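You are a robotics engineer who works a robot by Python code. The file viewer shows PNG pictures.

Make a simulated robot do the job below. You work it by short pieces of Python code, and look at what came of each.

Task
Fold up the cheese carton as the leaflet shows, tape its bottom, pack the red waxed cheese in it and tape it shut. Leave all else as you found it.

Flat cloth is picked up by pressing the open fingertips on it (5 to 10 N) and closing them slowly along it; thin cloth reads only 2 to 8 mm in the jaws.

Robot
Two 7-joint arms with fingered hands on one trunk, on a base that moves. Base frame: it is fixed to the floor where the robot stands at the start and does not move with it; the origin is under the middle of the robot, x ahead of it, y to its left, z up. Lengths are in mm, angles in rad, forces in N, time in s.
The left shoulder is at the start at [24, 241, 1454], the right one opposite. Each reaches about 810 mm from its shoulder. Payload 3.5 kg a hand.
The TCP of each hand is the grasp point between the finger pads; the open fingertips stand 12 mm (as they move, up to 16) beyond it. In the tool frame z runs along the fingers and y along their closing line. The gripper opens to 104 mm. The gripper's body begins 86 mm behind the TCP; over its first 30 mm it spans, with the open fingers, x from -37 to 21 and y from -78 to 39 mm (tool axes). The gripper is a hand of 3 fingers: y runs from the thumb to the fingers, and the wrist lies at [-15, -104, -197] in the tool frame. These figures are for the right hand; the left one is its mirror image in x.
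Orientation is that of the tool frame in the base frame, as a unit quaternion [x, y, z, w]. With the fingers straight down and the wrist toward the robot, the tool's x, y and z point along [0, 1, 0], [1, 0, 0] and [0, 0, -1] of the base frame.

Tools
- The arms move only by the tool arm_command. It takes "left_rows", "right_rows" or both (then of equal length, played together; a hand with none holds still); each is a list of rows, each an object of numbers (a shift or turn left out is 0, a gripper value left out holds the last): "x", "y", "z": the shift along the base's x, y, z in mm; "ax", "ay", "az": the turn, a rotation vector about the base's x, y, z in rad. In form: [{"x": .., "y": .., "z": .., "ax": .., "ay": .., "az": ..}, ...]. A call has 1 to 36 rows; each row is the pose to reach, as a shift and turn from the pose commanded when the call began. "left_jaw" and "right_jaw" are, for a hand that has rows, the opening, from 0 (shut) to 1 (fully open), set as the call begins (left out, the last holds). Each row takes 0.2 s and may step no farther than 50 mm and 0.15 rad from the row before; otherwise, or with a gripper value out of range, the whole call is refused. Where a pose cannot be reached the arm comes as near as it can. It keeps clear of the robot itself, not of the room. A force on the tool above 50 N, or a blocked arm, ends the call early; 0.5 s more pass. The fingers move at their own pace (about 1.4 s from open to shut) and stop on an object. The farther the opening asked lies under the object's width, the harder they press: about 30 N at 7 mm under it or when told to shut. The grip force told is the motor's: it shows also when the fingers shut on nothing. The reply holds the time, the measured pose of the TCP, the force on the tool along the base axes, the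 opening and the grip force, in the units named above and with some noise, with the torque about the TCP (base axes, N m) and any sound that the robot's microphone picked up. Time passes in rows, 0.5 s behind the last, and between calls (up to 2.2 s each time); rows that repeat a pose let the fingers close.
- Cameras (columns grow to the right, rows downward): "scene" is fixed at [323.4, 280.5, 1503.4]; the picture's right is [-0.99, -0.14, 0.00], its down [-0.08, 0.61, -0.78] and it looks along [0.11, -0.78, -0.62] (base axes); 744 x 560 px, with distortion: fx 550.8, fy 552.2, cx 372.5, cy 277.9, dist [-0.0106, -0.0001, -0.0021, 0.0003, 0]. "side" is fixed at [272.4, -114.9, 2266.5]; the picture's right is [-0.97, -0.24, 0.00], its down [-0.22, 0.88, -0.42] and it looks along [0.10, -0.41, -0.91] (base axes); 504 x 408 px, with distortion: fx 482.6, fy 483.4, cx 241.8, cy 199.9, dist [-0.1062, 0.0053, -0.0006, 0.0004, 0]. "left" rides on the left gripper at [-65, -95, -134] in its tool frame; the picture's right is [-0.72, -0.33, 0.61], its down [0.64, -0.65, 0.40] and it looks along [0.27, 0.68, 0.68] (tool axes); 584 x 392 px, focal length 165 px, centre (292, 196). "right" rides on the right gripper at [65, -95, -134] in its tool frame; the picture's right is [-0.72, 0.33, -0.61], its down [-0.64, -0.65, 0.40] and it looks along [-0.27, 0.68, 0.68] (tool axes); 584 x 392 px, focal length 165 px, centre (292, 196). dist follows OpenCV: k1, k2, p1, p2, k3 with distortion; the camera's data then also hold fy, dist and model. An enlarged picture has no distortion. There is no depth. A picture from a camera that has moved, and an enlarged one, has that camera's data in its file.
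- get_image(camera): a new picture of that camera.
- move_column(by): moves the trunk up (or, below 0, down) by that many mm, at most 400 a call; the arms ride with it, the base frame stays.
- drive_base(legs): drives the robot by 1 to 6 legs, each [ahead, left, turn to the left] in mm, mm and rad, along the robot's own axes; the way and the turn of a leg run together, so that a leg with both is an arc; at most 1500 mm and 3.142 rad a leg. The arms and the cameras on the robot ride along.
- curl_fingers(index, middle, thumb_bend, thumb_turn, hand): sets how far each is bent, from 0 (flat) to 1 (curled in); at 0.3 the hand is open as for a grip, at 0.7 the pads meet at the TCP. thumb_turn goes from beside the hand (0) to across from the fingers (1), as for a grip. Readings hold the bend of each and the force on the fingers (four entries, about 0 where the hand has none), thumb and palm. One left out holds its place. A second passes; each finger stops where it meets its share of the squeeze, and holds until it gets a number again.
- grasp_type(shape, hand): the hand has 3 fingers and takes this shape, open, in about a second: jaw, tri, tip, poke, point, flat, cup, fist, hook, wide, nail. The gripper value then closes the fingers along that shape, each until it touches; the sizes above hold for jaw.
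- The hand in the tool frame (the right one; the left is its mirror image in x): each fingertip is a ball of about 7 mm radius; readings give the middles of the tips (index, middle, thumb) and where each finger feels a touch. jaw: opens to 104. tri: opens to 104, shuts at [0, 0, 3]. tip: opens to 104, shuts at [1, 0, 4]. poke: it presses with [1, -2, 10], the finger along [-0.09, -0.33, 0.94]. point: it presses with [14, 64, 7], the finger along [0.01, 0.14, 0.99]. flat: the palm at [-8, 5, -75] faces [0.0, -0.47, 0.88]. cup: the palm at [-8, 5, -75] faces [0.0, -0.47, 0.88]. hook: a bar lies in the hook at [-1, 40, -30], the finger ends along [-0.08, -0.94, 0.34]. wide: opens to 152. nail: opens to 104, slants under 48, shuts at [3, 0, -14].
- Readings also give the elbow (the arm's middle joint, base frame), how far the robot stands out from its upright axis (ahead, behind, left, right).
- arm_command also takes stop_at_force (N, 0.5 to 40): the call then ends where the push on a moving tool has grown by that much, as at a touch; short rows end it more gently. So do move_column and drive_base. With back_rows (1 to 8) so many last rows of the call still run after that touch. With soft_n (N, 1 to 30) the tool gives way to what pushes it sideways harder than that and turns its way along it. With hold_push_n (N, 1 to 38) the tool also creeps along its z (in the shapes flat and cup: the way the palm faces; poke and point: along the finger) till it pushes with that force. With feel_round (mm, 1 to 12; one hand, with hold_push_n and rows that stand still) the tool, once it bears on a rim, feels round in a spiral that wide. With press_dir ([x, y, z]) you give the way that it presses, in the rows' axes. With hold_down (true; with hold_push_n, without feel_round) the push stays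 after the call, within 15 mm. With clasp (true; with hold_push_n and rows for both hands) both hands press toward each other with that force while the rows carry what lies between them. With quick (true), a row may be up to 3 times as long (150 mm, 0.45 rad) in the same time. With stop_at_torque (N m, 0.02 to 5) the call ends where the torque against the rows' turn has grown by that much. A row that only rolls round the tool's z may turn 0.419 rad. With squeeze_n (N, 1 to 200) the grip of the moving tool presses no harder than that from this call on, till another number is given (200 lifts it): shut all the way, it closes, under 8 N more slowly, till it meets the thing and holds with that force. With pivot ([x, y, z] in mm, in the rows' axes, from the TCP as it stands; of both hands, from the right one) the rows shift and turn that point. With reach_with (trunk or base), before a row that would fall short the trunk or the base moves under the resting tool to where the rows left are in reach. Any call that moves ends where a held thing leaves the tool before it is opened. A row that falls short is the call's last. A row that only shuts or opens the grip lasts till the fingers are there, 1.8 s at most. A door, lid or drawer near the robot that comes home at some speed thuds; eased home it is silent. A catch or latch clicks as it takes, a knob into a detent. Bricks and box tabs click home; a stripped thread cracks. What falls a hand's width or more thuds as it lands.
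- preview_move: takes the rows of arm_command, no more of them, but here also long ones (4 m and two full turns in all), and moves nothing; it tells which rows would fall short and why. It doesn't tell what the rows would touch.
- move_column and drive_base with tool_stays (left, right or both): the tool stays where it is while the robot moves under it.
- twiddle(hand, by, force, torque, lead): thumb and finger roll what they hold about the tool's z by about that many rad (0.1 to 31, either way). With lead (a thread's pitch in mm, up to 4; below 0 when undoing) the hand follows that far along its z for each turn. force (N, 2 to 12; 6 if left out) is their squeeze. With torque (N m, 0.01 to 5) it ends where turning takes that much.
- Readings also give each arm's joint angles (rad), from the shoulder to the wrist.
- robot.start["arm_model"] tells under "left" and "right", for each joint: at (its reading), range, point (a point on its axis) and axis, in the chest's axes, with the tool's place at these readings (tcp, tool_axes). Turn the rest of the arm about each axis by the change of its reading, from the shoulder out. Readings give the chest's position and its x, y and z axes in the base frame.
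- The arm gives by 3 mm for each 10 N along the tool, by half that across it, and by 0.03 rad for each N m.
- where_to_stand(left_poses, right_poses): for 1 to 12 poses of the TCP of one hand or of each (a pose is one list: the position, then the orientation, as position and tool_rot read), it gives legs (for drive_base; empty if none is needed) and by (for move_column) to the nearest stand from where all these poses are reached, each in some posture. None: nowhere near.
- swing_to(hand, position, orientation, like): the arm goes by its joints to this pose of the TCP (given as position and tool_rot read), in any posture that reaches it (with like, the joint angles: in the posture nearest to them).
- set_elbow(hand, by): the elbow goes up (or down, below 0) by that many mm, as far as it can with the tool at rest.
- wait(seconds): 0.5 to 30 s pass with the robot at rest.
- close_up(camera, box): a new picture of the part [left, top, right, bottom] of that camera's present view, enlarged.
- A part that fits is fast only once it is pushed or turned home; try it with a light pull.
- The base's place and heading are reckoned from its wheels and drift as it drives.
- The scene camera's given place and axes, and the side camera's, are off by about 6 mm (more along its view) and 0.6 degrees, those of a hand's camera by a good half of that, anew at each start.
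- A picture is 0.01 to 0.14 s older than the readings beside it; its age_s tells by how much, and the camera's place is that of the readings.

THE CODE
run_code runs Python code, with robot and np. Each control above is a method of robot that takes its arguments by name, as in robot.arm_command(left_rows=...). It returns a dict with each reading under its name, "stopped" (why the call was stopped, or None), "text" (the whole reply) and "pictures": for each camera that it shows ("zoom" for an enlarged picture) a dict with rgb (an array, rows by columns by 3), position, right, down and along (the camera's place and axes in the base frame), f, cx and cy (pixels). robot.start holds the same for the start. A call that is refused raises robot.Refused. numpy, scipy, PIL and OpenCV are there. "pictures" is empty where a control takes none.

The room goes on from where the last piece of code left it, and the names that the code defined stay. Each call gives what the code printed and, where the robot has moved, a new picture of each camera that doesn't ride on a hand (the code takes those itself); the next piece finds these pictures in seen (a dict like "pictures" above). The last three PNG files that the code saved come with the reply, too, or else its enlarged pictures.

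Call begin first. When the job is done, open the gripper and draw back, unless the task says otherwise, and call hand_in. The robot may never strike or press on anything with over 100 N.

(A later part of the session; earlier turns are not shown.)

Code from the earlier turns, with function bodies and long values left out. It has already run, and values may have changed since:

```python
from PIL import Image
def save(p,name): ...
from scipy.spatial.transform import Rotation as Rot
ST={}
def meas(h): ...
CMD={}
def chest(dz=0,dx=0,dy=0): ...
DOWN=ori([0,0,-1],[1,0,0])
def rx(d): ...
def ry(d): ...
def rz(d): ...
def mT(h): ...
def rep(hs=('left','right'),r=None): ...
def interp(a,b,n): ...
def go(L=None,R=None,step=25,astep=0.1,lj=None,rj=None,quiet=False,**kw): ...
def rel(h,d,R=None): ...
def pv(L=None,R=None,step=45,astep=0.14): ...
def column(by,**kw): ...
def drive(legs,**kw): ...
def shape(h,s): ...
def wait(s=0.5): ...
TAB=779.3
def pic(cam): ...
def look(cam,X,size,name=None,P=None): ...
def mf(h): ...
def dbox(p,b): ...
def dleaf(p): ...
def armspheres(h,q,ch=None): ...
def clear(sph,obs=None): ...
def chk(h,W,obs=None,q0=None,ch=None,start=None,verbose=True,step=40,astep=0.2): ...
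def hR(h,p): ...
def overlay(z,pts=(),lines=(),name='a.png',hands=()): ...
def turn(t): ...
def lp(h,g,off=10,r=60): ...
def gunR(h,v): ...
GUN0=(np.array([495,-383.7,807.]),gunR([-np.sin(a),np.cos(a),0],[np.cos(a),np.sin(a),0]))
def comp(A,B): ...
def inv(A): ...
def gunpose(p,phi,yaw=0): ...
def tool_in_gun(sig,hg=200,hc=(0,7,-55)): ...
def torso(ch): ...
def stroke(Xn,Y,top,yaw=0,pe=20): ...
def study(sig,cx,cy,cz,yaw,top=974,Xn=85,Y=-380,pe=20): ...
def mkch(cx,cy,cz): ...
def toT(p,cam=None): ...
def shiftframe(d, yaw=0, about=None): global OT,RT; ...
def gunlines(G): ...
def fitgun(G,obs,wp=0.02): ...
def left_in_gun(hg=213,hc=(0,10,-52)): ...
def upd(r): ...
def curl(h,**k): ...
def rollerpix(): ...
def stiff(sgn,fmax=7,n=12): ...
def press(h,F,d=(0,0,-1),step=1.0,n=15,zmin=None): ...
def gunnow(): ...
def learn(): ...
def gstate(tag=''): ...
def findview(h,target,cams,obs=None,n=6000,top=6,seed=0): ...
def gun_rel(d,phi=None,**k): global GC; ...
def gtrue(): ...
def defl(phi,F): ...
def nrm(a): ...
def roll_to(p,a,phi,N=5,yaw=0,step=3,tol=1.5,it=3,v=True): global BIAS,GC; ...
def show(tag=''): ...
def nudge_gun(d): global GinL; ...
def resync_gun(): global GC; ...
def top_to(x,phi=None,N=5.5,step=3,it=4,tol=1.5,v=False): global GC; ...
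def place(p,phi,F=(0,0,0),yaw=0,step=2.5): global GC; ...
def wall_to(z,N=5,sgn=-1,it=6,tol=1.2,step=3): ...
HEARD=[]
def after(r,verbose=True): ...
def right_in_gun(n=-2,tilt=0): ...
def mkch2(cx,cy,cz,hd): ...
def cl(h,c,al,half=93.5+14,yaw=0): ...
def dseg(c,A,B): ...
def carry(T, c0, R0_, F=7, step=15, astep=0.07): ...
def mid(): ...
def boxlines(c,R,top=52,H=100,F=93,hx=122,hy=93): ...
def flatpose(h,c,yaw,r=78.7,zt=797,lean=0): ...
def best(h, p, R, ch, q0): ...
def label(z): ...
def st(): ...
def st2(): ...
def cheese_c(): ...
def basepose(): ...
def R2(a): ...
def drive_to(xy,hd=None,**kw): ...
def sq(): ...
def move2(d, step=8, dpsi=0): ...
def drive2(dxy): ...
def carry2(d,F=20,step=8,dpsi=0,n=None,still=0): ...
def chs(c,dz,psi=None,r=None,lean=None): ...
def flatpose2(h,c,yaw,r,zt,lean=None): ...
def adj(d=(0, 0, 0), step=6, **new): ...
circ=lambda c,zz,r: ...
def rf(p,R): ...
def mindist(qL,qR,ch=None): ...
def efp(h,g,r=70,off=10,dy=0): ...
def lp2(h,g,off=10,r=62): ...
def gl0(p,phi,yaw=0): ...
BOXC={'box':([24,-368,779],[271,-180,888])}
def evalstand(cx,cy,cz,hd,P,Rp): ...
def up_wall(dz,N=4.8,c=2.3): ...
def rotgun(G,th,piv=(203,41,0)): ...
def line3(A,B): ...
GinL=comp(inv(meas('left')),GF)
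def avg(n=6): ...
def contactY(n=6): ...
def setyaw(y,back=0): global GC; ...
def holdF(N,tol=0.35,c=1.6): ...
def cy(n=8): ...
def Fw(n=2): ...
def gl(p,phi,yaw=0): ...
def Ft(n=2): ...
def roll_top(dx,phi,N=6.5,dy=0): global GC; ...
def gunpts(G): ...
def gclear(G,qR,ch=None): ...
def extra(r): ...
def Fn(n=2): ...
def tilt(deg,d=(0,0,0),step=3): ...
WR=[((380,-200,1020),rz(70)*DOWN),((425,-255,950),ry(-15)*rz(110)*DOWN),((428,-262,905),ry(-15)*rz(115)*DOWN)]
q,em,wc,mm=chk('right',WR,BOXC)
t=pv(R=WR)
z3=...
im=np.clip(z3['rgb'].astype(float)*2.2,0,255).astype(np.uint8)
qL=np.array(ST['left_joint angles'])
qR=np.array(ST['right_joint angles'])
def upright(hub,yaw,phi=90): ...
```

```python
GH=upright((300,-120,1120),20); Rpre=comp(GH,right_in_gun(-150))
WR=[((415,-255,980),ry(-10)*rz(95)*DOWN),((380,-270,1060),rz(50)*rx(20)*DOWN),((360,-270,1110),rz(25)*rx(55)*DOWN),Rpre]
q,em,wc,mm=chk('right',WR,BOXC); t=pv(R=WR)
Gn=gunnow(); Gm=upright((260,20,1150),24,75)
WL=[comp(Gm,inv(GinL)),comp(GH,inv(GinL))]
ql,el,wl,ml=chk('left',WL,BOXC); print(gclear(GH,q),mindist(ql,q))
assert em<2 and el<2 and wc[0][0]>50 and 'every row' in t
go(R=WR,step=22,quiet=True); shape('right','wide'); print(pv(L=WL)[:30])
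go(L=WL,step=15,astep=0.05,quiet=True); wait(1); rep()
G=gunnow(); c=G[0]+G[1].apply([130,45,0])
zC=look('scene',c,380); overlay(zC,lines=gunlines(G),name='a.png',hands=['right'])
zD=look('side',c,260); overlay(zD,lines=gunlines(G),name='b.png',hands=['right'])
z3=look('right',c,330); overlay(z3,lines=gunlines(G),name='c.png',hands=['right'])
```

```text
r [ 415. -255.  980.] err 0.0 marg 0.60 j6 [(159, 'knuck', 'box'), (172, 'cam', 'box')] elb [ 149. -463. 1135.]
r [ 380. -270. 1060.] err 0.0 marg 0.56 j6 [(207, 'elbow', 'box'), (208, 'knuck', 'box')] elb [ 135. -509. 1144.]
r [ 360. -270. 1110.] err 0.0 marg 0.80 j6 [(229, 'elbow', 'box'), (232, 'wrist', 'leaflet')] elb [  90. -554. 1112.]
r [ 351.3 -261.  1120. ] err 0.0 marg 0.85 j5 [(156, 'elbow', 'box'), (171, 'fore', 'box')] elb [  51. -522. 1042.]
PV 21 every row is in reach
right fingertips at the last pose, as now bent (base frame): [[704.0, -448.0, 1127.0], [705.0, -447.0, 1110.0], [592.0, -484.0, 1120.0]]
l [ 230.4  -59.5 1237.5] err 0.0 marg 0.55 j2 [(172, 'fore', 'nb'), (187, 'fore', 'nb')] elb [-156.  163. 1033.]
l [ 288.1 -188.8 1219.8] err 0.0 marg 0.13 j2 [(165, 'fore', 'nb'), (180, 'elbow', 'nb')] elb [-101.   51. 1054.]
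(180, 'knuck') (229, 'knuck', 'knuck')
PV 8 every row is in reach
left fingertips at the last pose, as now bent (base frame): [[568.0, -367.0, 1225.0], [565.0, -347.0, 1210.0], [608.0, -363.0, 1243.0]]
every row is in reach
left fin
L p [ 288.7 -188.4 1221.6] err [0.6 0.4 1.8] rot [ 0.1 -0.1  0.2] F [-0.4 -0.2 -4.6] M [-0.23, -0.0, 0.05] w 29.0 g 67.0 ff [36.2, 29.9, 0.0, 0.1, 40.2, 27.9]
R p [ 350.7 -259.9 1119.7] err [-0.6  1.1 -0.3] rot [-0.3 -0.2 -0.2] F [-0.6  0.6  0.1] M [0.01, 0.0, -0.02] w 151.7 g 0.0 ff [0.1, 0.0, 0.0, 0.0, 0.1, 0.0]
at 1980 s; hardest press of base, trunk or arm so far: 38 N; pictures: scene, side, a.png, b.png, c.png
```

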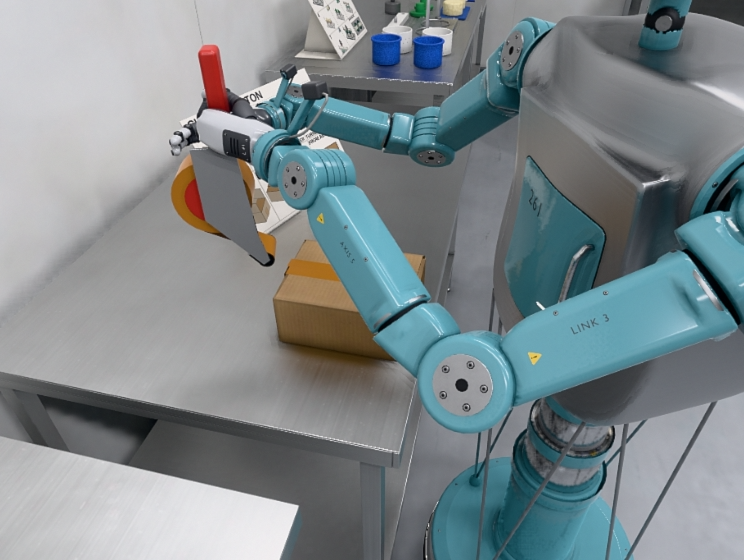

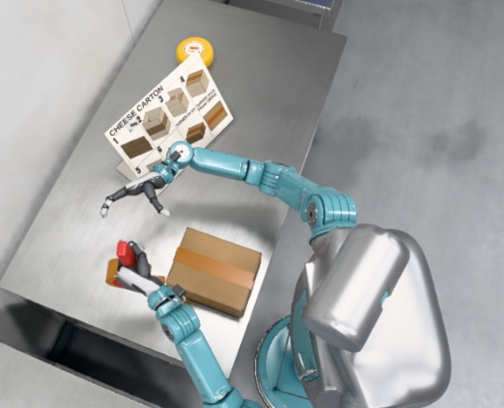

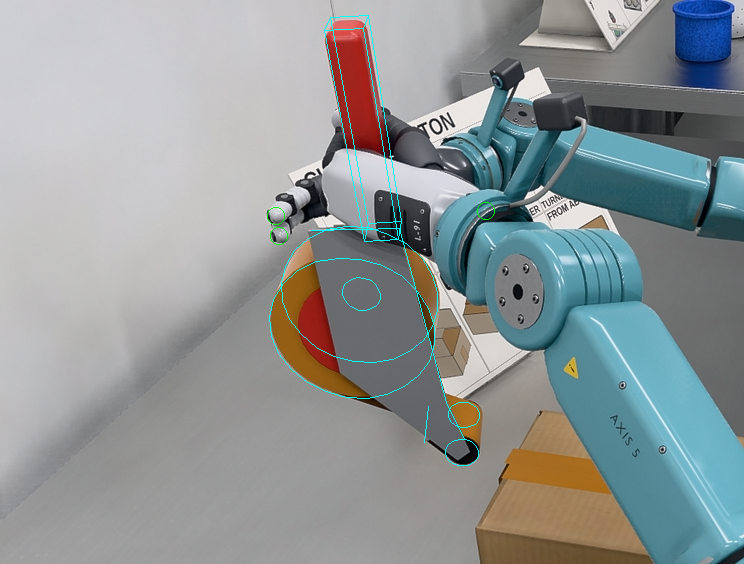

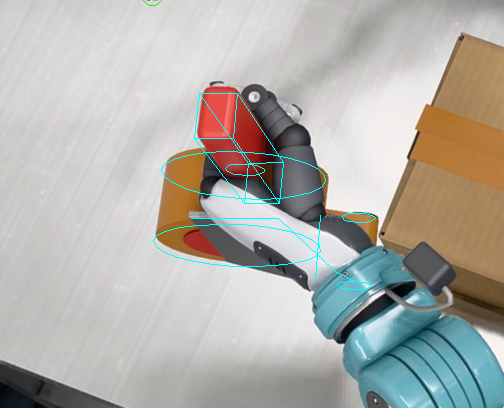

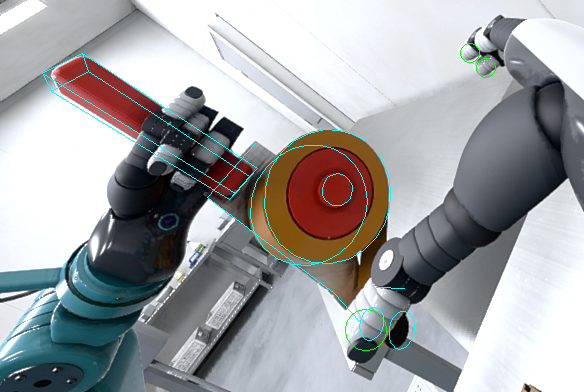

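```python
G=gunnow(); 
def rg_(n): return comp(G,(np.array([106.5,55.5,n]),Rot.identity()))
go(R=[rg_(-60)],step=12,quiet=True); wait(.5); rep(['right'])
for n in (-35,-20,-7):
    go(R=[rg_(n)],step=5,quiet=True); wait(.5); print(n,mf('right'),mf('left'),ST['right_finger forces'])
    assert np.linalg.norm(mf('right'))<4
c=G[0]+G[1].apply([106,60,0])
z3=look('right',c,260); overlay(z3,lines=gunlines(G),name='c.png',hands=['right'])
zD=look('side',c,260); overlay(zD,lines=gunlines(G),name='b.png',hands=['right'])
go(R=[CMD['right']],rj=0.0,squeeze_n=28,quiet=True); wait(2); rep(); print(ST['right_fingertips'],ST.get('right_touch'))
zC=look('scene',c,300); overlay(zC,lines=gunlines(G),name='a.png',hands=['right'])
```

```text
R p [ 316.3 -176.8 1122.7] err [-0.7  0.6  0.9] rot [-0.4 -0.1  0.2] F [-0.   0.2  1. ] M [-0.03, -0.02, 0.02] w 151.7 g 0.0 ff [0.1, 0.0, 0.0, 0.0, 0.0, 0.1]
-35 [0.2 0.  0.1] [ 0.  -0.3 -3.8] [0.0, 0.0, 0.0, 0.0, 0.0, 0.0]
-20 [-0.2 -0.   0.2] [ 0.1 -0.1 -4.1] [0.1, 0.0, 0.0, 0.1, 0.0, 0.0]
-7 [-0.3 -0.2  0.1] [-0.2  0.1 -4.5] [0.1, 0.0, 0.0, 0.0, 0.0, 0.1]
L p [ 287.4 -187.6 1220.5] err [-0.8  1.2  0.7] rot [0.3 0.1 0.3] F [-1.9  1.9 -3.5] M [-0.12, 0.12, 0.06] w 29.0 g 68.1 ff [37.1, 30.0, 0.0, 0.0, 40.6, 29.2]
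R p [ 297.8 -126.9 1121.9] err [-0.9  0.6  0.1] rot [-0.1 -0.3  0.2] F [ 0.6 -1.9  0.7] M [0.05, 0.03, 0.1] w 101.0 g 27.8 ff [21.9, 10.8, 0.1, 0.0, 31.1, 0.0]
[[6.6, 61.9, -0.1], [-10.7, 59.8, 3.7], [0.6, -57.0, 1.5]] [[7.3, 56.9, -18.6], [-10.8, 56.3, 4.6], [0.8, -50.0, -14.3]]
at 1992 s; hardest press of base, trunk or arm so far: 38 N; pictures: scene, side, c.png, b.png, a.png
```

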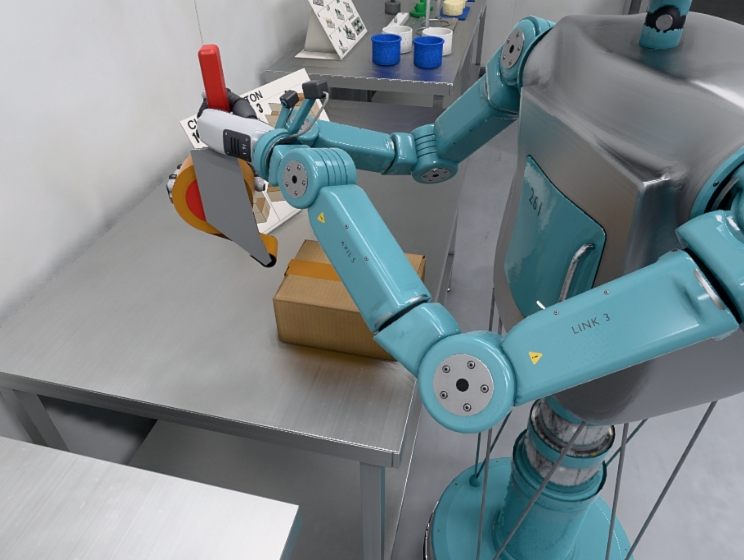

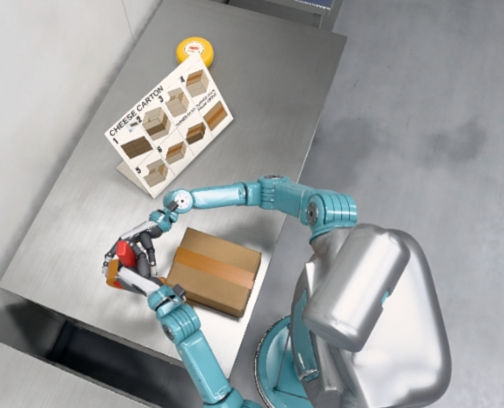

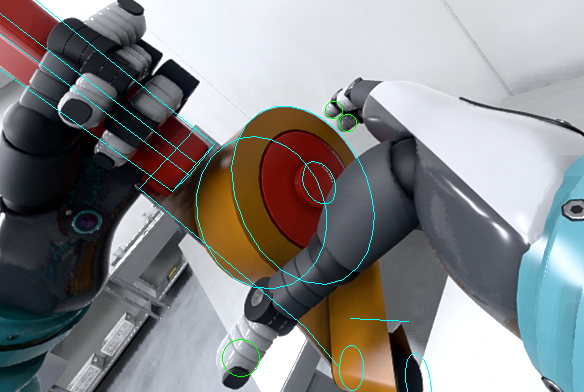

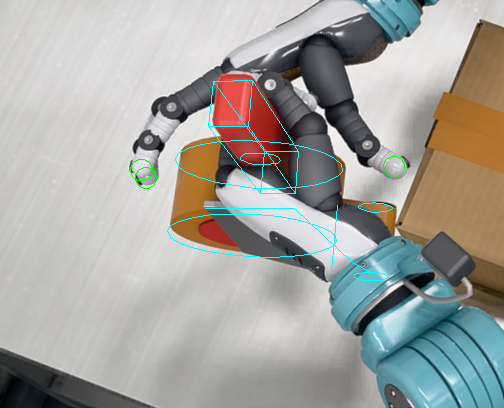

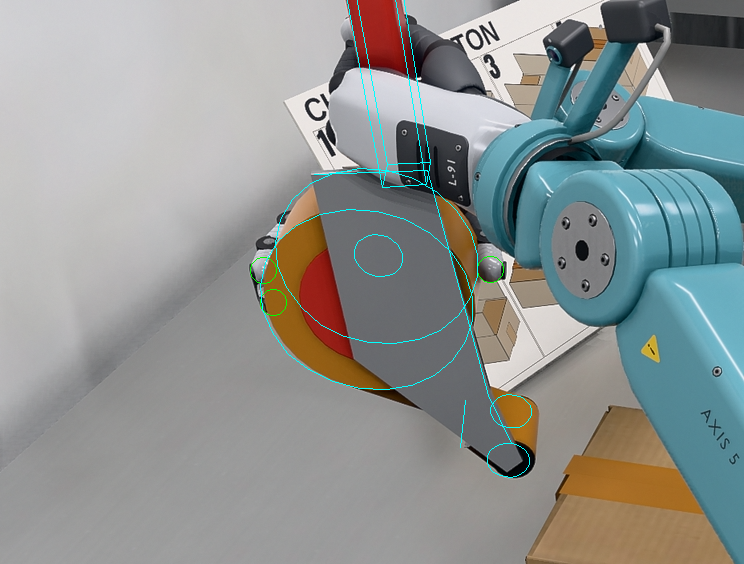

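```python
for a,b,c_ in [(0.80,0.88,0.88),(0.70,0.75,0.75),(0.55,0.58,0.58),(0.4,0.4,0.4),(0.28,0.28,0.3)]:
    curl('left',index=a,middle=b,thumb_bend=c_); print('   right',ST['right_gripper_width'],ST['right_finger forces'])
    if np.linalg.norm(mf('right'))>15: break
c=G[0]+G[1].apply([150,45,0])
zC=look('scene',c,380); overlay(zC,lines=gunlines(G),name='a.png',hands=['right','left'])
zD=look('side',c,300); overlay(zD,lines=gunlines(G),name='b.png',hands=['right','left'])
z3=look('right',c,260); overlay(z3,lines=gunlines(G),name='c.png',hands=['right'])
```

```text
bend [0.8, 0.88, 0.89, 0.94] tips [[-4.8, -7.5, -18.4], [10.3, -12.6, -35.1], [-23.7, 15.1, -11.0]] ff [0.7, 0.0, 0.0, 0.0, 0.0, 1.7] touch [[-11.3, 20.6, -73.0], None, None] g 0.9 F [ 1.2  2.4 -0. ] [-1.1 -2.1 -0.4] M [-0.0, 0.03, -0.09]
   right 100.6 [20.3, 11.0, 0.0, 0.1, 32.8, 0.0]
bend [0.57, 0.75, 0.76, 0.88] tips [[-10.7, 22.7, 5.0], [10.3, -2.7, -5.2], [-22.8, -0.2, -1.0]] ff [0.9, 0.0, 0.0, 0.0, 0.0, 1.0] touch [[-11.0, 22.1, -72.3], None, None] g 0.9 F [1.2 2.  0.3] [-0.9 -2.7 -0.1] M [-0.0, 0.01, -0.1]
   right 100.7 [20.5, 10.8, 0.0, 0.0, 32.3, 0.0]
bend [0.48, 0.57, 0.56, 0.85] tips [[-14.3, 34.4, 5.2], [10.9, 23.9, 3.9], [-25.1, -26.7, 1.4]] ff [0.7, 0.0, 0.0, 0.0, 0.0, 1.5] touch [[-10.9, 21.4, -72.2], None, None] g 1.3 F [0.4 2.  0.1] [-0.4 -2.  -0.4] M [-0.05, -0.0, -0.06]
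   right 100.6 [20.0, 11.4, 0.0, 0.0, 31.9, 0.0]
bend [0.36, 0.4, 0.4, 0.83] tips [[-16.2, 49.8, 3.5], [10.9, 46.3, 3.1], [-27.3, -49.2, 1.3]] ff [0.4, 0.0, 0.0, 0.0, 0.1, 1.9] touch None g 1.2 F [-0.6  1.9  1.2] [ 0.6 -2.1  0.1] M [0.08, 0.02, 0.02]
   right 100.8 [20.1, 11.5, 0.0, 0.0, 31.7, 0.0]
bend [0.28, 0.28, 0.28, 0.8] tips [[-5.9, 62.3, 0.1], [10.8, 62.4, 3.6], [-28.8, -60.6, -1.3]] ff [0.2, 0.1, 0.0, 0.0, 0.1, 2.0] touch None g 1.3 F [-1.2  2.1  1.1] [ 0.4 -2.3  0.1] M [0.05, -0.02, 0.05]
   right 100.8 [20.0, 12.0, 0.0, 0.0, 31.9, 0.0]
at 2001 s; hardest press of base, trunk or arm so far: 38 N; pictures: scene, side, a.png, b.png, c.png
```

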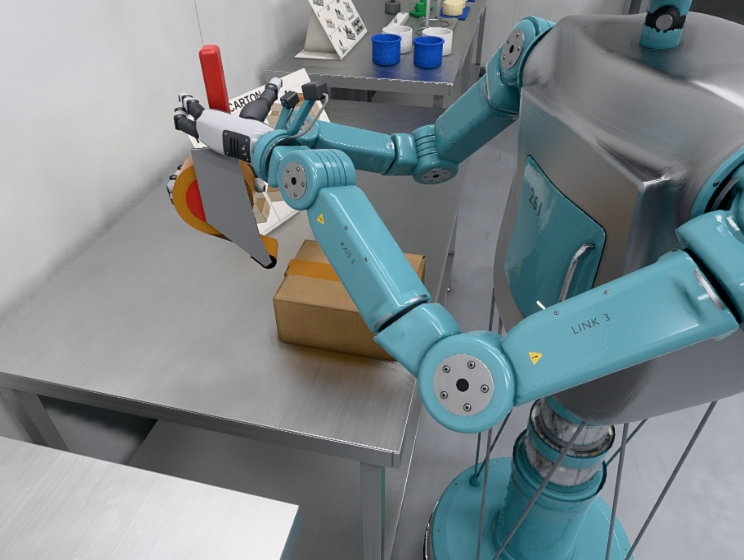

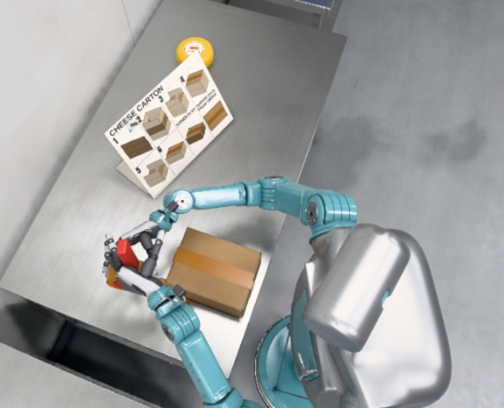

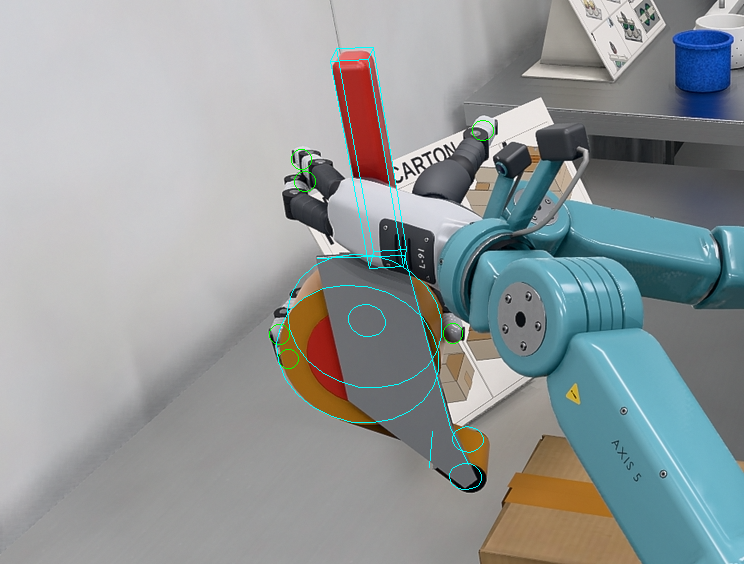

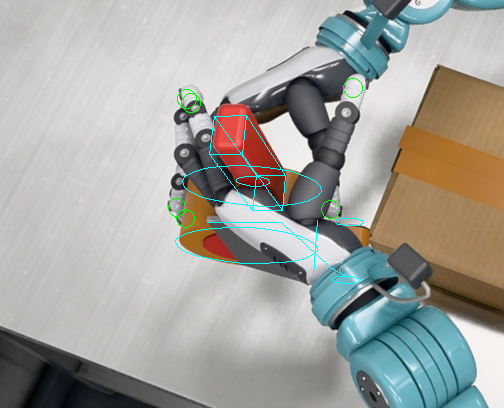

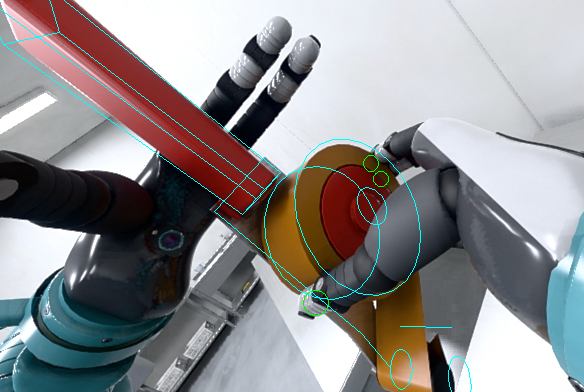

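```python
R_l=CMD['left'][1]; 
go(L=[rel('left',R_l.apply([0,3,-15]))],step=4,quiet=True); wait(.5); print(mf('left'),mf('right'))
go(L=[rel('left',R_l.apply([0,0,-110]))],step=12,quiet=True); wait(.5); print(mf('left'),mf('right'))
WL=[((150,40,1210),R_l)]; chk('left',WL,BOXC); go(L=WL,step=25,quiet=True); shape('left','jaw'); wait(.5); rep()
GinR=(np.array([-106.5,-55.5,7.]),Rot.identity()); G=comp(meas('right'),GinR); c=G[0]+G[1].apply([150,45,0])
zC=look('scene',c,380); overlay(zC,lines=gunlines(G),name='a.png',hands=['right'])
zD=look('side',c,300); overlay(zD,lines=gunlines(G),name='b.png',hands=['right'])
print(GUN0[0],GUN0[1].as_matrix().round(3).tolist(), comp(GUN0,inv(GinR))[0], TAB)
```

```text
[-0.   0.2  0.2] [0.2 0.1 0.1]
[ 0.4 -0.2  0.1] [-0.  -0.   0.1]
l [ 150.   40. 1210.] err 0.0 marg 0.44 j4 [(223, 'fore', 'nb'), (225, 'fore', 'nb')] elb [-260.  321. 1143.]
L p [ 151.2   40.1 1209.9] err [ 1.2  0.1 -0.1] rot [-0.  -0.2  0.2] F [ 0.  -0.2 -0.2] M [0.0, -0.04, 0.01] w 98.5 g 0.1 ff [0.0, 0.1, 0.0, 0.1, 0.0, 0.0]
R p [ 298.2 -127.3 1120.5] err [-0.5  0.3 -1.3] rot [-0.4 -0.2  0.1] F [ 0.3 -0.6 -0.2] M [-0.06, -0.04, 0.02] w 101.4 g 27.9 ff [17.3, 13.2, 0.0, 0.0, 31.7, 0.1]
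[ 495.  -383.7  807. ] [[-0.17, 0.985, 0.0], [0.985, 0.17, 0.0], [0.0, 0.0, -1.0]] [ 531.6 -269.3  814. ] 779.3
at 2009 s; hardest press of base, trunk or arm so far: 38 N; pictures: scene, side, a.png, b.png
```

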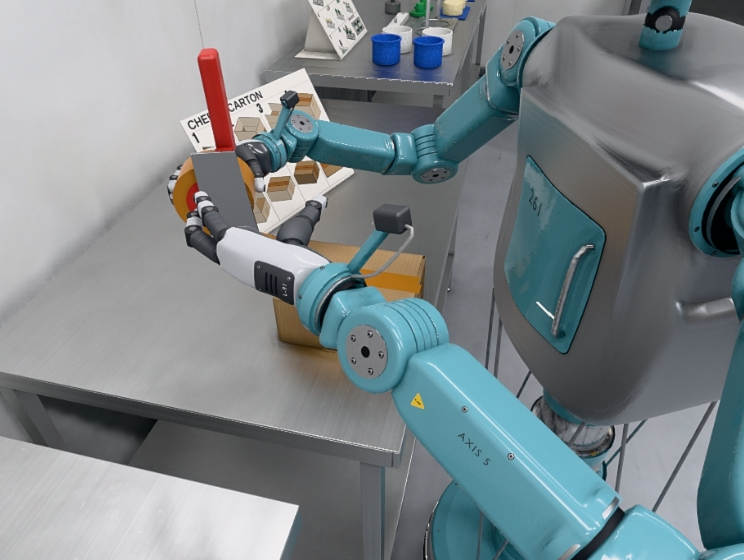

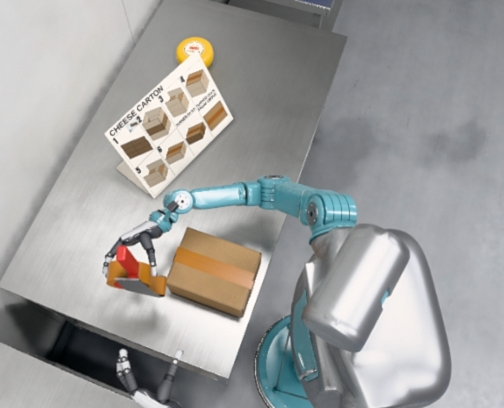

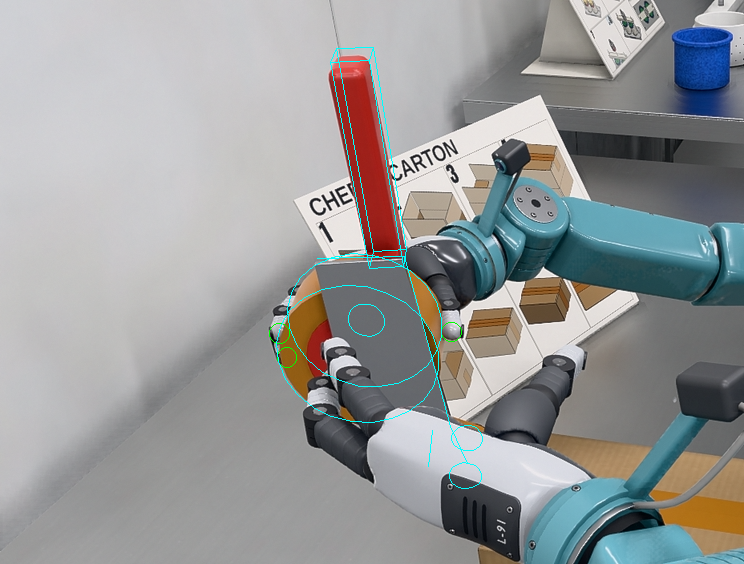

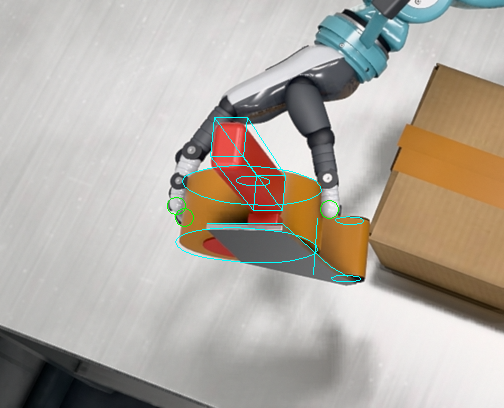

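```python
column(-57); 
TG=comp(GUN0,inv(GinR)); print(TG[0])
WR=[((380,-180,1020),rz(16)*rx(50)*DOWN),((480,-240,935),rz(11)*rx(10)*DOWN),((TG[0][0],TG[0][1],862),rz(9.8)*rx(4)*ry(-2)*DOWN)]
q,em,wc,mm=chk('right',WR+[((TG[0][0],TG[0][1],814),rz(9.8)*rx(2)*ry(-2)*DOWN)],BOXC); t=pv(R=WR+[((TG[0][0],TG[0][1],814),rz(9.8)*rx(2)*ry(-2)*DOWN)])
cur=CMD['right']; qL=np.array(ST['left_joint angles'])
for w in WR:
    nx=(np.array(w[0],float),w[1])
    for p,R in interp(cur,nx,3):
        P=gunpts(comp((p,R),GinR)); print(p.round(),'box',round(min(dbox(x,BOXC['box']) for x in P)),'leaf',round(min(dleaf(x) for x in P)),'tab',round(P[:,2].min()-TAB),'left',round(min(np.linalg.norm(P-c,axis=1).min()-r for n,c,r in armspheres('left',qL,None))))
    cur=nx
```

```text
chest [-229.3 -170.4 1196.1]
[ 531.6 -269.3  814. ]
r [ 380. -180. 1020.] err 0.0 marg 0.85 j4 [(98, 'fore', 'box'), (101, 'fore', 'box')] elb [ 112. -516. 1035.]
r [ 480. -240.  935.] err 0.0 marg 0.82 j6 [(142, 'elbow', 'box'), (149, 'fore', 'box')] elb [ 158. -459. 1070.]
r [ 531.6 -269.3  862. ] err 0.0 marg 0.79 j4 [(118, 'fore', 'box'), (122, 'fore', 'box')] elb [ 166. -418. 1067.]
r [ 531.6 -269.3  814. ] err 0.0 marg 0.62 j4 [(92, 'fore', 'box'), (94, 'fore', 'box')] elb [ 164. -396. 1058.]
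PV 16 every row is in reach
right fingertips at the last pose, as now bent (base frame): [[890.0, -475.0, 817.0], [891.0, -492.0, 812.0], [774.0, -493.0, 810.0]]
[ 325. -145. 1050.] box 44 leaf 338 tab 148 left 243
[ 352. -162. 1035.] box 41 leaf 290 tab 136 left 227
[ 380. -180. 1020.] box 63 leaf 248 tab 129 left 223
[ 413. -200.  992.] box 94 leaf 202 tab 116 left 248
[ 447. -220.  963.] box 128 leaf 163 tab 108 left 294
[ 480. -240.  935.] box 160 leaf 122 tab 104 left 351
[ 497. -250.  911.] box 175 leaf 102 tab 83 left 383
[ 514. -260.  886.] box 192 leaf 87 tab 62 left 417
[ 532. -269.  862.] box 207 leaf 77 tab 41 left 451
at 2011 s; hardest press of base, trunk or arm so far: 38 N; pictures: scene, side
```

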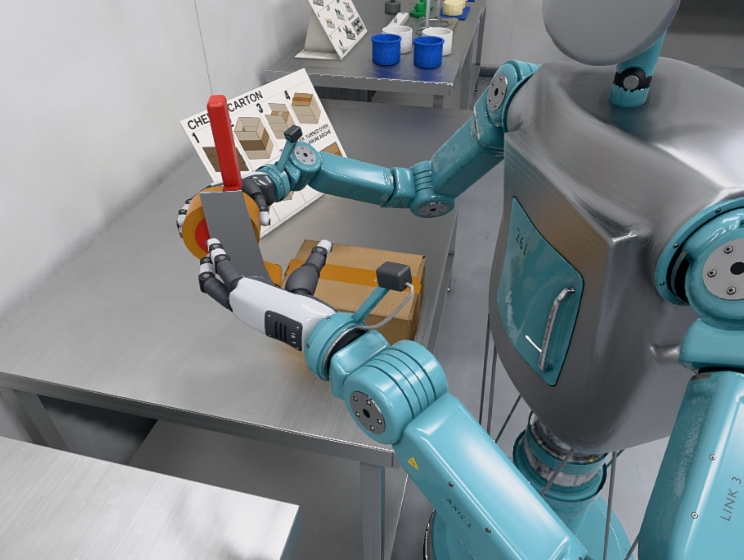

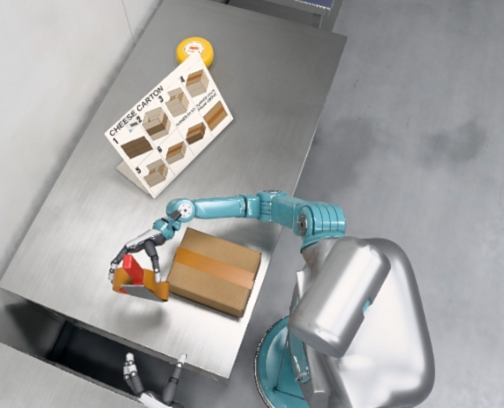

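```python
WL=[((60,170,1170),rz(25)*CMD['left'][1])]; q,em,wc,mm=chk('left',WL,BOXC); t=pv(L=WL)
if em<2 and wc[0][0]>60 and 'every row' in t: go(L=WL,step=25,quiet=True)
go(R=[((365,-135,1070),CMD['right'][1])]+WR[:2],step=10,astep=0.04,quiet=True); wait(.5); rep(['right'])
G=comp(meas('right'),GinR); zC=look('scene',G[0]+G[1].apply([150,45,0]),400); overlay(zC,lines=gunlines(G),name='c.png',hands=['right'])
assert ST['right_gripper_width']>95
go(R=[((TG[0][0],TG[0][1],880),WR[2][1])],step=8,astep=0.03,quiet=True); wait(.5); rep(['right'])
G=comp(meas('right'),GinR); c=G[0]+G[1].apply([150,45,0])
zC=look('scene',c,380); overlay(zC,lines=gunlines(G),name='a.png',hands=['right'])
zD=look('side',c,360); overlay(zD,lines=gunlines(G),name='b.png',hands=['right'])
```

```text
l [  60.  170. 1170.] err 0.6 marg 0.03 j4 [(208, 'wrist', 'nb'), (209, 'w2', 'nb')] elb [-390.  283. 1009.]
PV 4 every row is in reach
left fingertips at the last pose, as now bent (base frame): [[429.0, 17.0, 1180.0], [432.0, 18.0, 1163.0], [343.0, -64.0, 1165.0]]
R p [ 479.2 -239.3  934.5] err [-0.8  0.7 -0.5] rot [ 0.5 -0.2 -0.1] F [ 0.5 -0.2 -0.3] M [-0.04, -0.02, 0.01] w 101.5 g 27.8 ff [14.7, 13.3, 0.1, 0.0, 29.1, 0.0]
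R p [ 531.  -269.9  880.6] err [-0.5 -0.6  0.6] rot [ 0.5 -0.5  0.1] F [-0.1  0.1  0.1] M [-0.04, -0.03, -0.01] w 101.5 g 27.7 ff [14.3, 12.8, 0.0, 0.1, 28.6, 0.1]
at 2026 s; hardest press of base, trunk or arm so far: 38 N; pictures: scene, side, c.png, a.png, b.png
```

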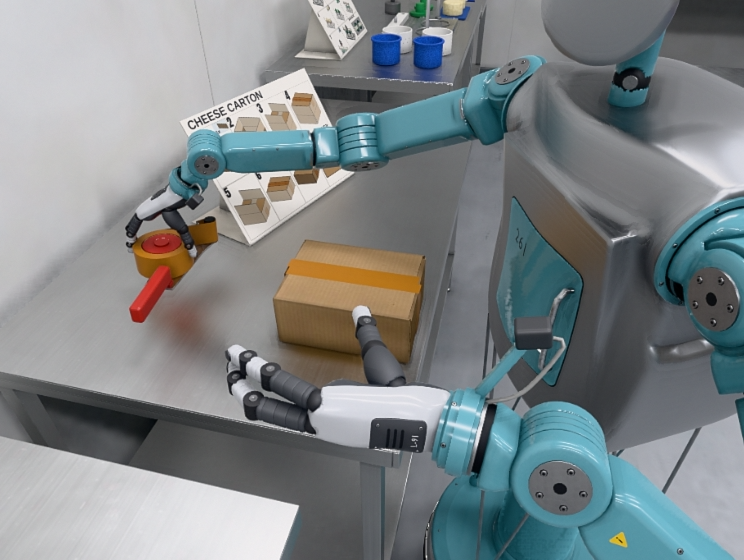

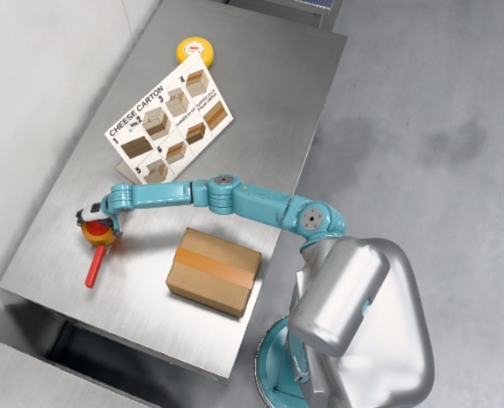

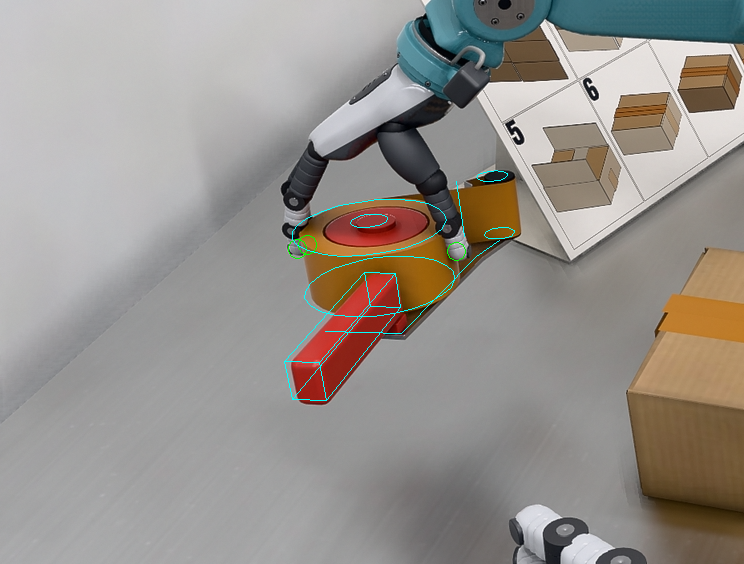

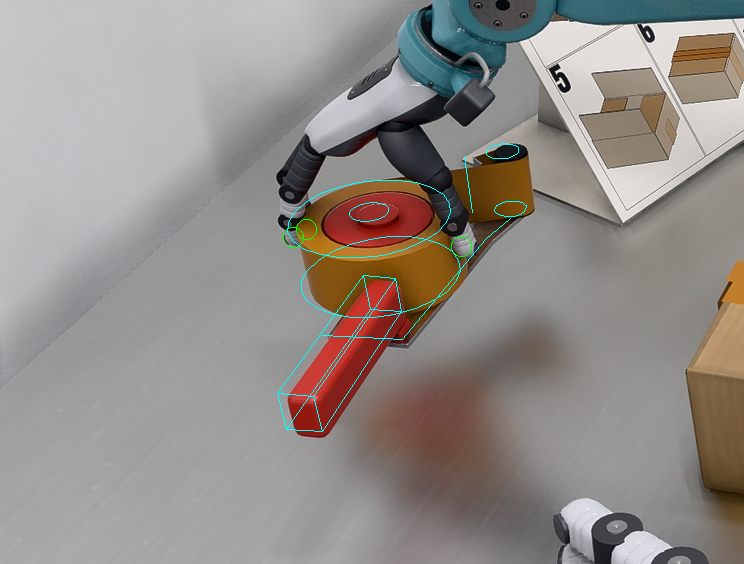

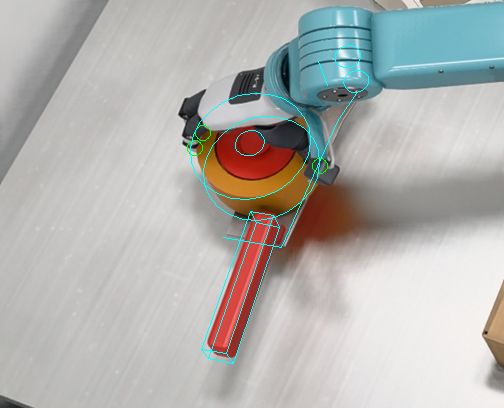

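```python
RF=rz(9.8)*rx(1.5)*DOWN; px,py=TG[0][0]+4,TG[0][1]
go(R=[((px,py,830),RF)],step=6,astep=0.02,quiet=True); wait(1); f0=mf('right'); print(meas('right')[0],f0,mT('right'))
for i in range(20):
    go(R=[rel('right',[0,0,-1.5])],step=1.5,quiet=True); wait(.5); f=mf('right')-f0; print(meas('right')[0],f,np.round(mT('right'),2).tolist())
    if f[2]>5: break
G=comp(meas('right'),GinR); c=G[0]+G[1].apply([150,45,0])
zC=look('scene',c,380); overlay(zC,lines=gunlines(GUN0),name='a.png',hands=['right'])
zD=look('side',c,360); overlay(zD,lines=gunlines(GUN0),name='b.png',hands=['right'])
```

```text
[ 535.  -269.9  829.9] [-0.2  0.2 -0.1] [-0. -0. -0.]
[ 535.7 -270.1  828.8] [-0.2 -0.1 -0.3] [-0.05, -0.02, -0.02]
[ 536.2 -269.3  827.2] [0.3 0.1 0.4] [-0.08, -0.02, 0.0]
[ 536.4 -270.4  826.2] [ 0.5  0.  -0.1] [-0.08, -0.0, 0.05]
[ 535.6 -268.6  825.1] [ 0.4 -0.6  0. ] [-0.05, -0.04, 0.02]
[ 534.8 -267.9  821.6] [ 0.1 -0.   0.1] [-0.04, -0.02, -0.03]
[ 536.6 -269.   821.3] [ 0.1 -0.1  0.1] [-0.05, -0.02, -0.01]
[ 535.4 -269.4  820.4] [0.7 0.1 0.1] [-0.05, 0.03, -0.03]
[ 536.3 -268.6  818.9] [ 1.5 -0.3  1.4] [-0.04, 0.24, 0.11]
[ 536.2 -268.8  818.7] [ 2.1 -0.4  3.8] [-0.07, 0.27, 0.07]
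[ 534.5 -270.5  819.8] [ 2.4 -1.4  6.2] [-0.11, 0.38, 0.12]
at 2040 s; hardest press of base, trunk or arm so far: 38 N; pictures: scene, side, a.png, b.png
```

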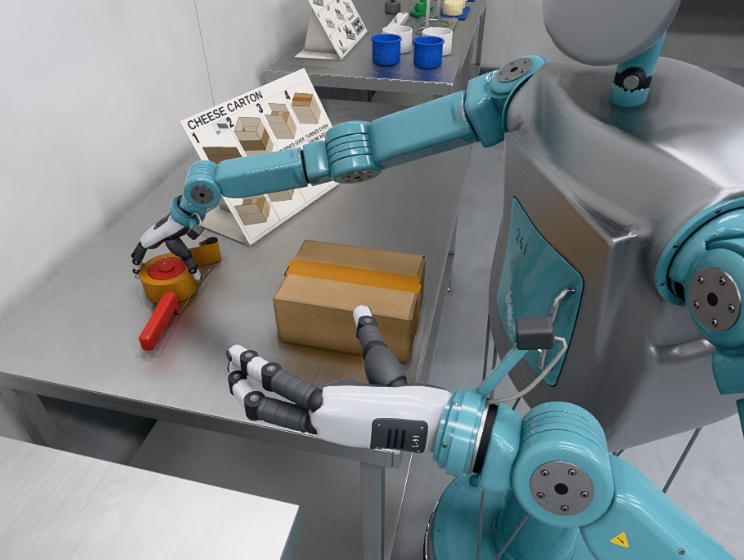

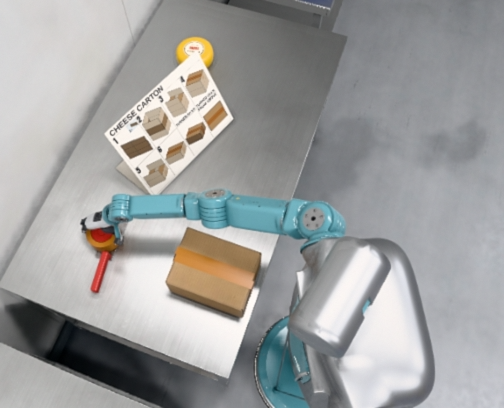

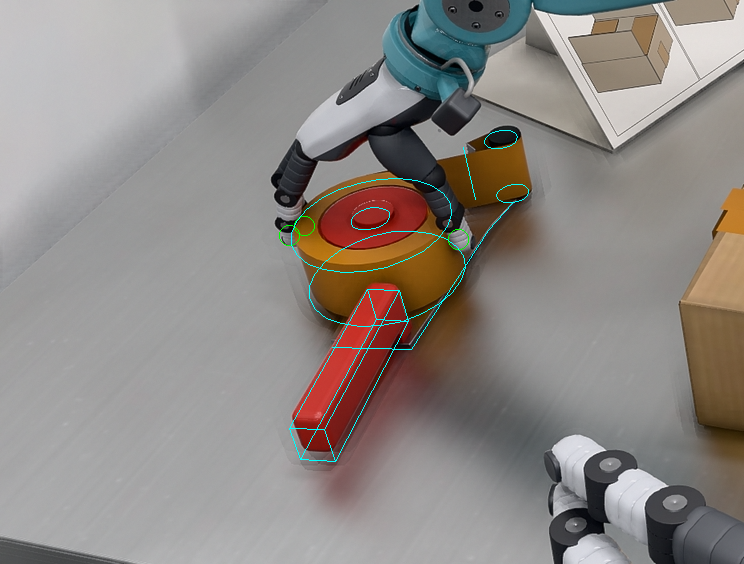

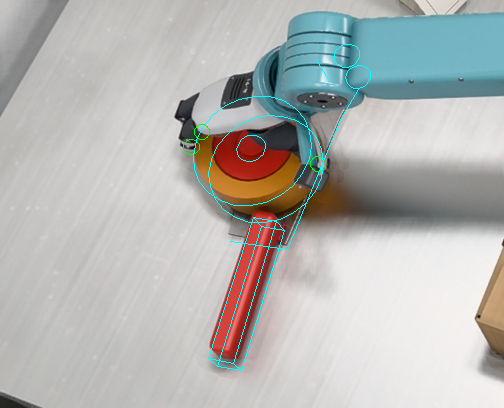

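```python
n0=len(HEARD)
go(R=[CMD['right']],rj=0.78,quiet=True); wait(1); go(R=[CMD['right']],rj=1.0,quiet=True); wait(1); rep(['right'])
go(R=[rel('right',[0,0,45])],step=6,quiet=True); wait(.5); print(mf('right'))
WR=[((480,-250,960),RF),((380,-230,1040),RF)]; chk('right',WR,BOXC); go(R=WR,step=20,quiet=True); shape('right','jaw'); go(R=[CMD['right']],rj=1.0,squeeze_n=200,quiet=True)
print(HEARD[n0:]); c=GUN0[0]+GUN0[1].apply([150,45,0])
zC=look('scene',c,380); overlay(zC,lines=gunlines(GUN0),name='a.png')
zD=look('side',c,360); overlay(zD,lines=gunlines(GUN0),name='b.png')
s=robot.start['pictures']; Image.fromarray(np.hstack([s['scene']['rgb'],np.pad(s['side']['rgb'],((0,152),(0,0),(0,0)))])).save('c.png')
```

```text
R p [ 534.8 -270.4  819.7] err [-0.8 -1.1  4.7] rot [0.5 0.  0.5] F [-0.1  0.6  0. ] M [-0.01, -0.0, -0.02] w 151.8 g 0.1 ff [0.0, 0.1, 0.0, 0.1, 0.0, 0.1]
[ 0.1 -0.1 -0. ]
r [ 480. -250.  960.] err 0.0 marg 0.68 j6 [(132, 'elbow', 'box'), (133, 'fore', 'box')] elb [ 166. -451. 1083.]
r [ 380. -230. 1040.] err 0.0 marg 0.30 j6 [(155, 'elbow', 'box'), (173, 'fore', 'box')] elb [ 162. -477. 1094.]
[]
at 2052 s; hardest press of base, trunk or arm so far: 38 N; pictures: scene, side, a.png, b.png, c.png
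```

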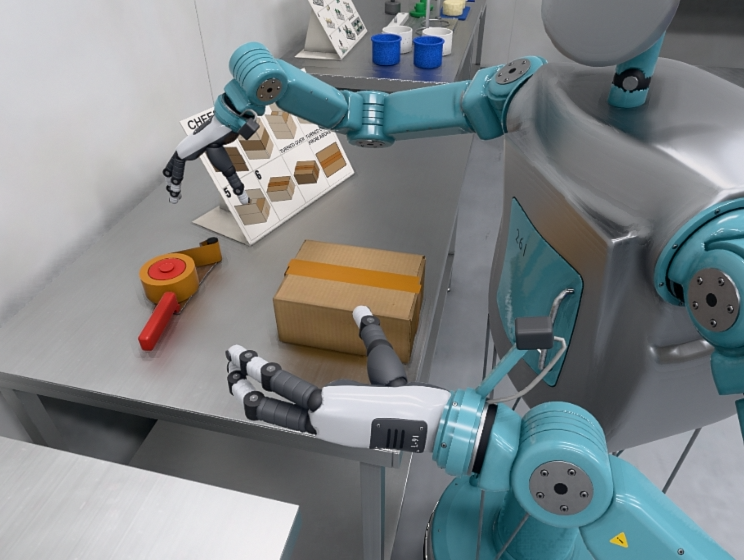

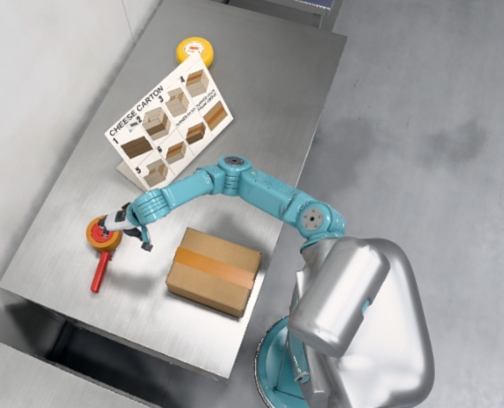

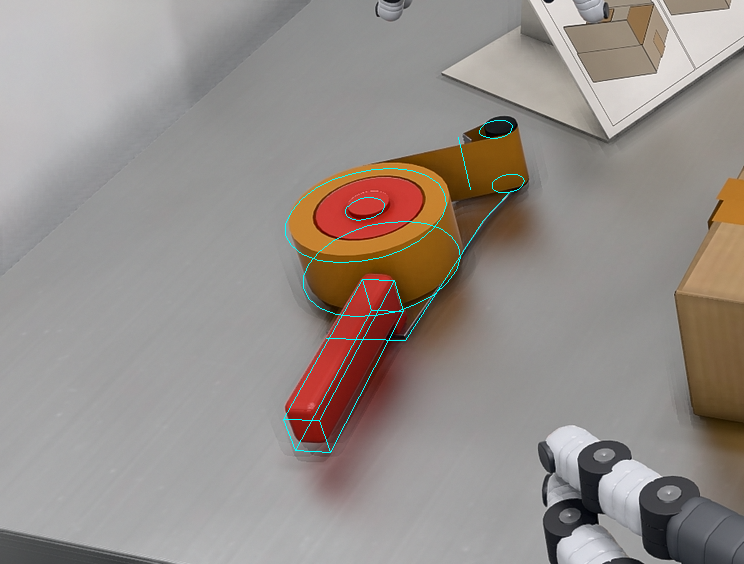

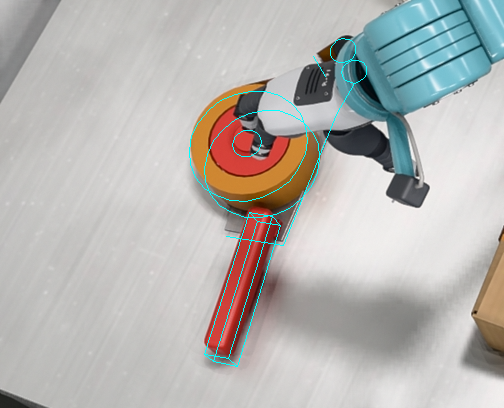

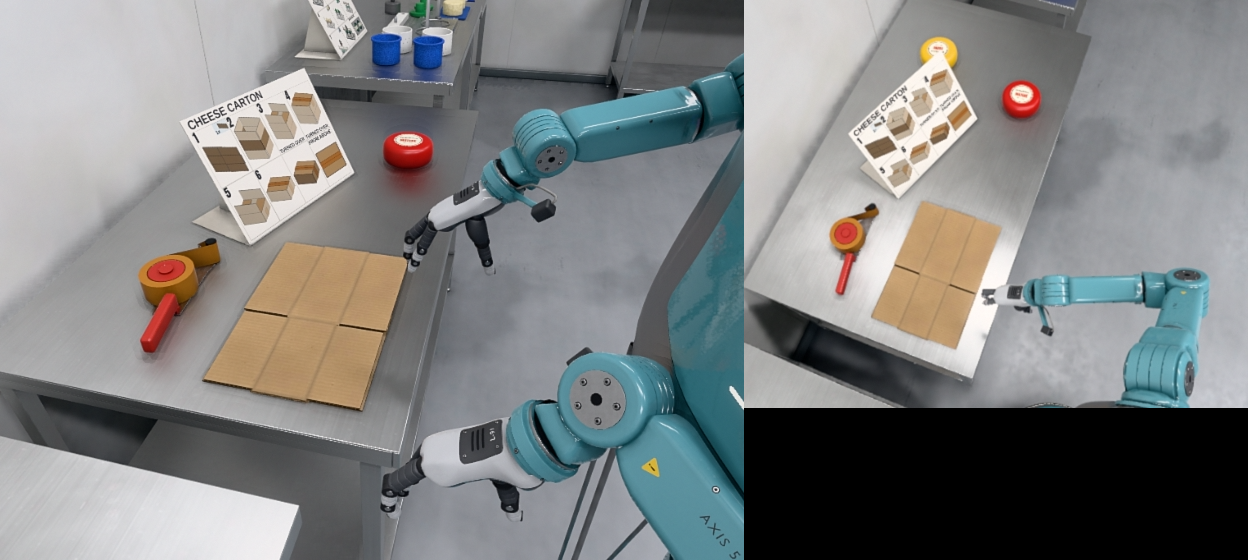

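```python
column(60)
r=drive([[-120,0,0]]); print(r['stopped']); r=drive_to((-620,-260),0.0); print(r['stopped'],basepose()); wait(5); rep()
z=look('scene',[470,-660,915],430,name='a.png')
z=look('scene',[147,-274,850],300,name='b.png')
s=robot.start['pictures']; a=robot.get_image(camera='side')['pictures']['side']['rgb']
Image.fromarray(np.hstack([s['side']['rgb'],a,np.clip(np.abs(a.astype(int)-s['side']['rgb'])*2,0,255).astype(np.uint8)])).save('c.png'); print(HEARD[-5:])
```

```text
chest [-242.9 -177.2 1257.4]
chest [-349.4 -229.5 1255.8] [-76.6, -409.5, 0.4]
None
chest [-585.9 -260.  1256.2] [-317.1, -412.6, -0.05]
base (array([-618.1, -259.4]), np.float64(0.005916444372556173))
None (array([-618.1, -259.4]), np.float64(0.005916444372556173))
L p [-160.8  -80.1 1229.4] err [ 0.  -0.5  0. ] rot [0. 0. 0.] F [ 0.  -0.2  0. ] M [0.02, -0.02, -0.03] w 96.1 g 0.0 ff [0.0, 0.0, 0.0, 0.1, 0.0, 0.0]
R p [ -48.6 -579.5 1099.8] err [-0.2 -0.5 -0.1] rot [-0.1  0.1  0. ] F [-0.2  0.7 -0.8] M [-0.0, 0.01, 0.0] w 99.1 g 0.1 ff [0.1, 0.0, 0.1, 0.0, 0.0, 0.0]
['heard: rip', 'heard: rip', 'heard: rip', 'heard: snap, rip', 'heard: snap']
at 2066 s; hardest press of base, trunk or arm so far: 38 N; pictures: scene, side, a.png, b.png, c.png
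```

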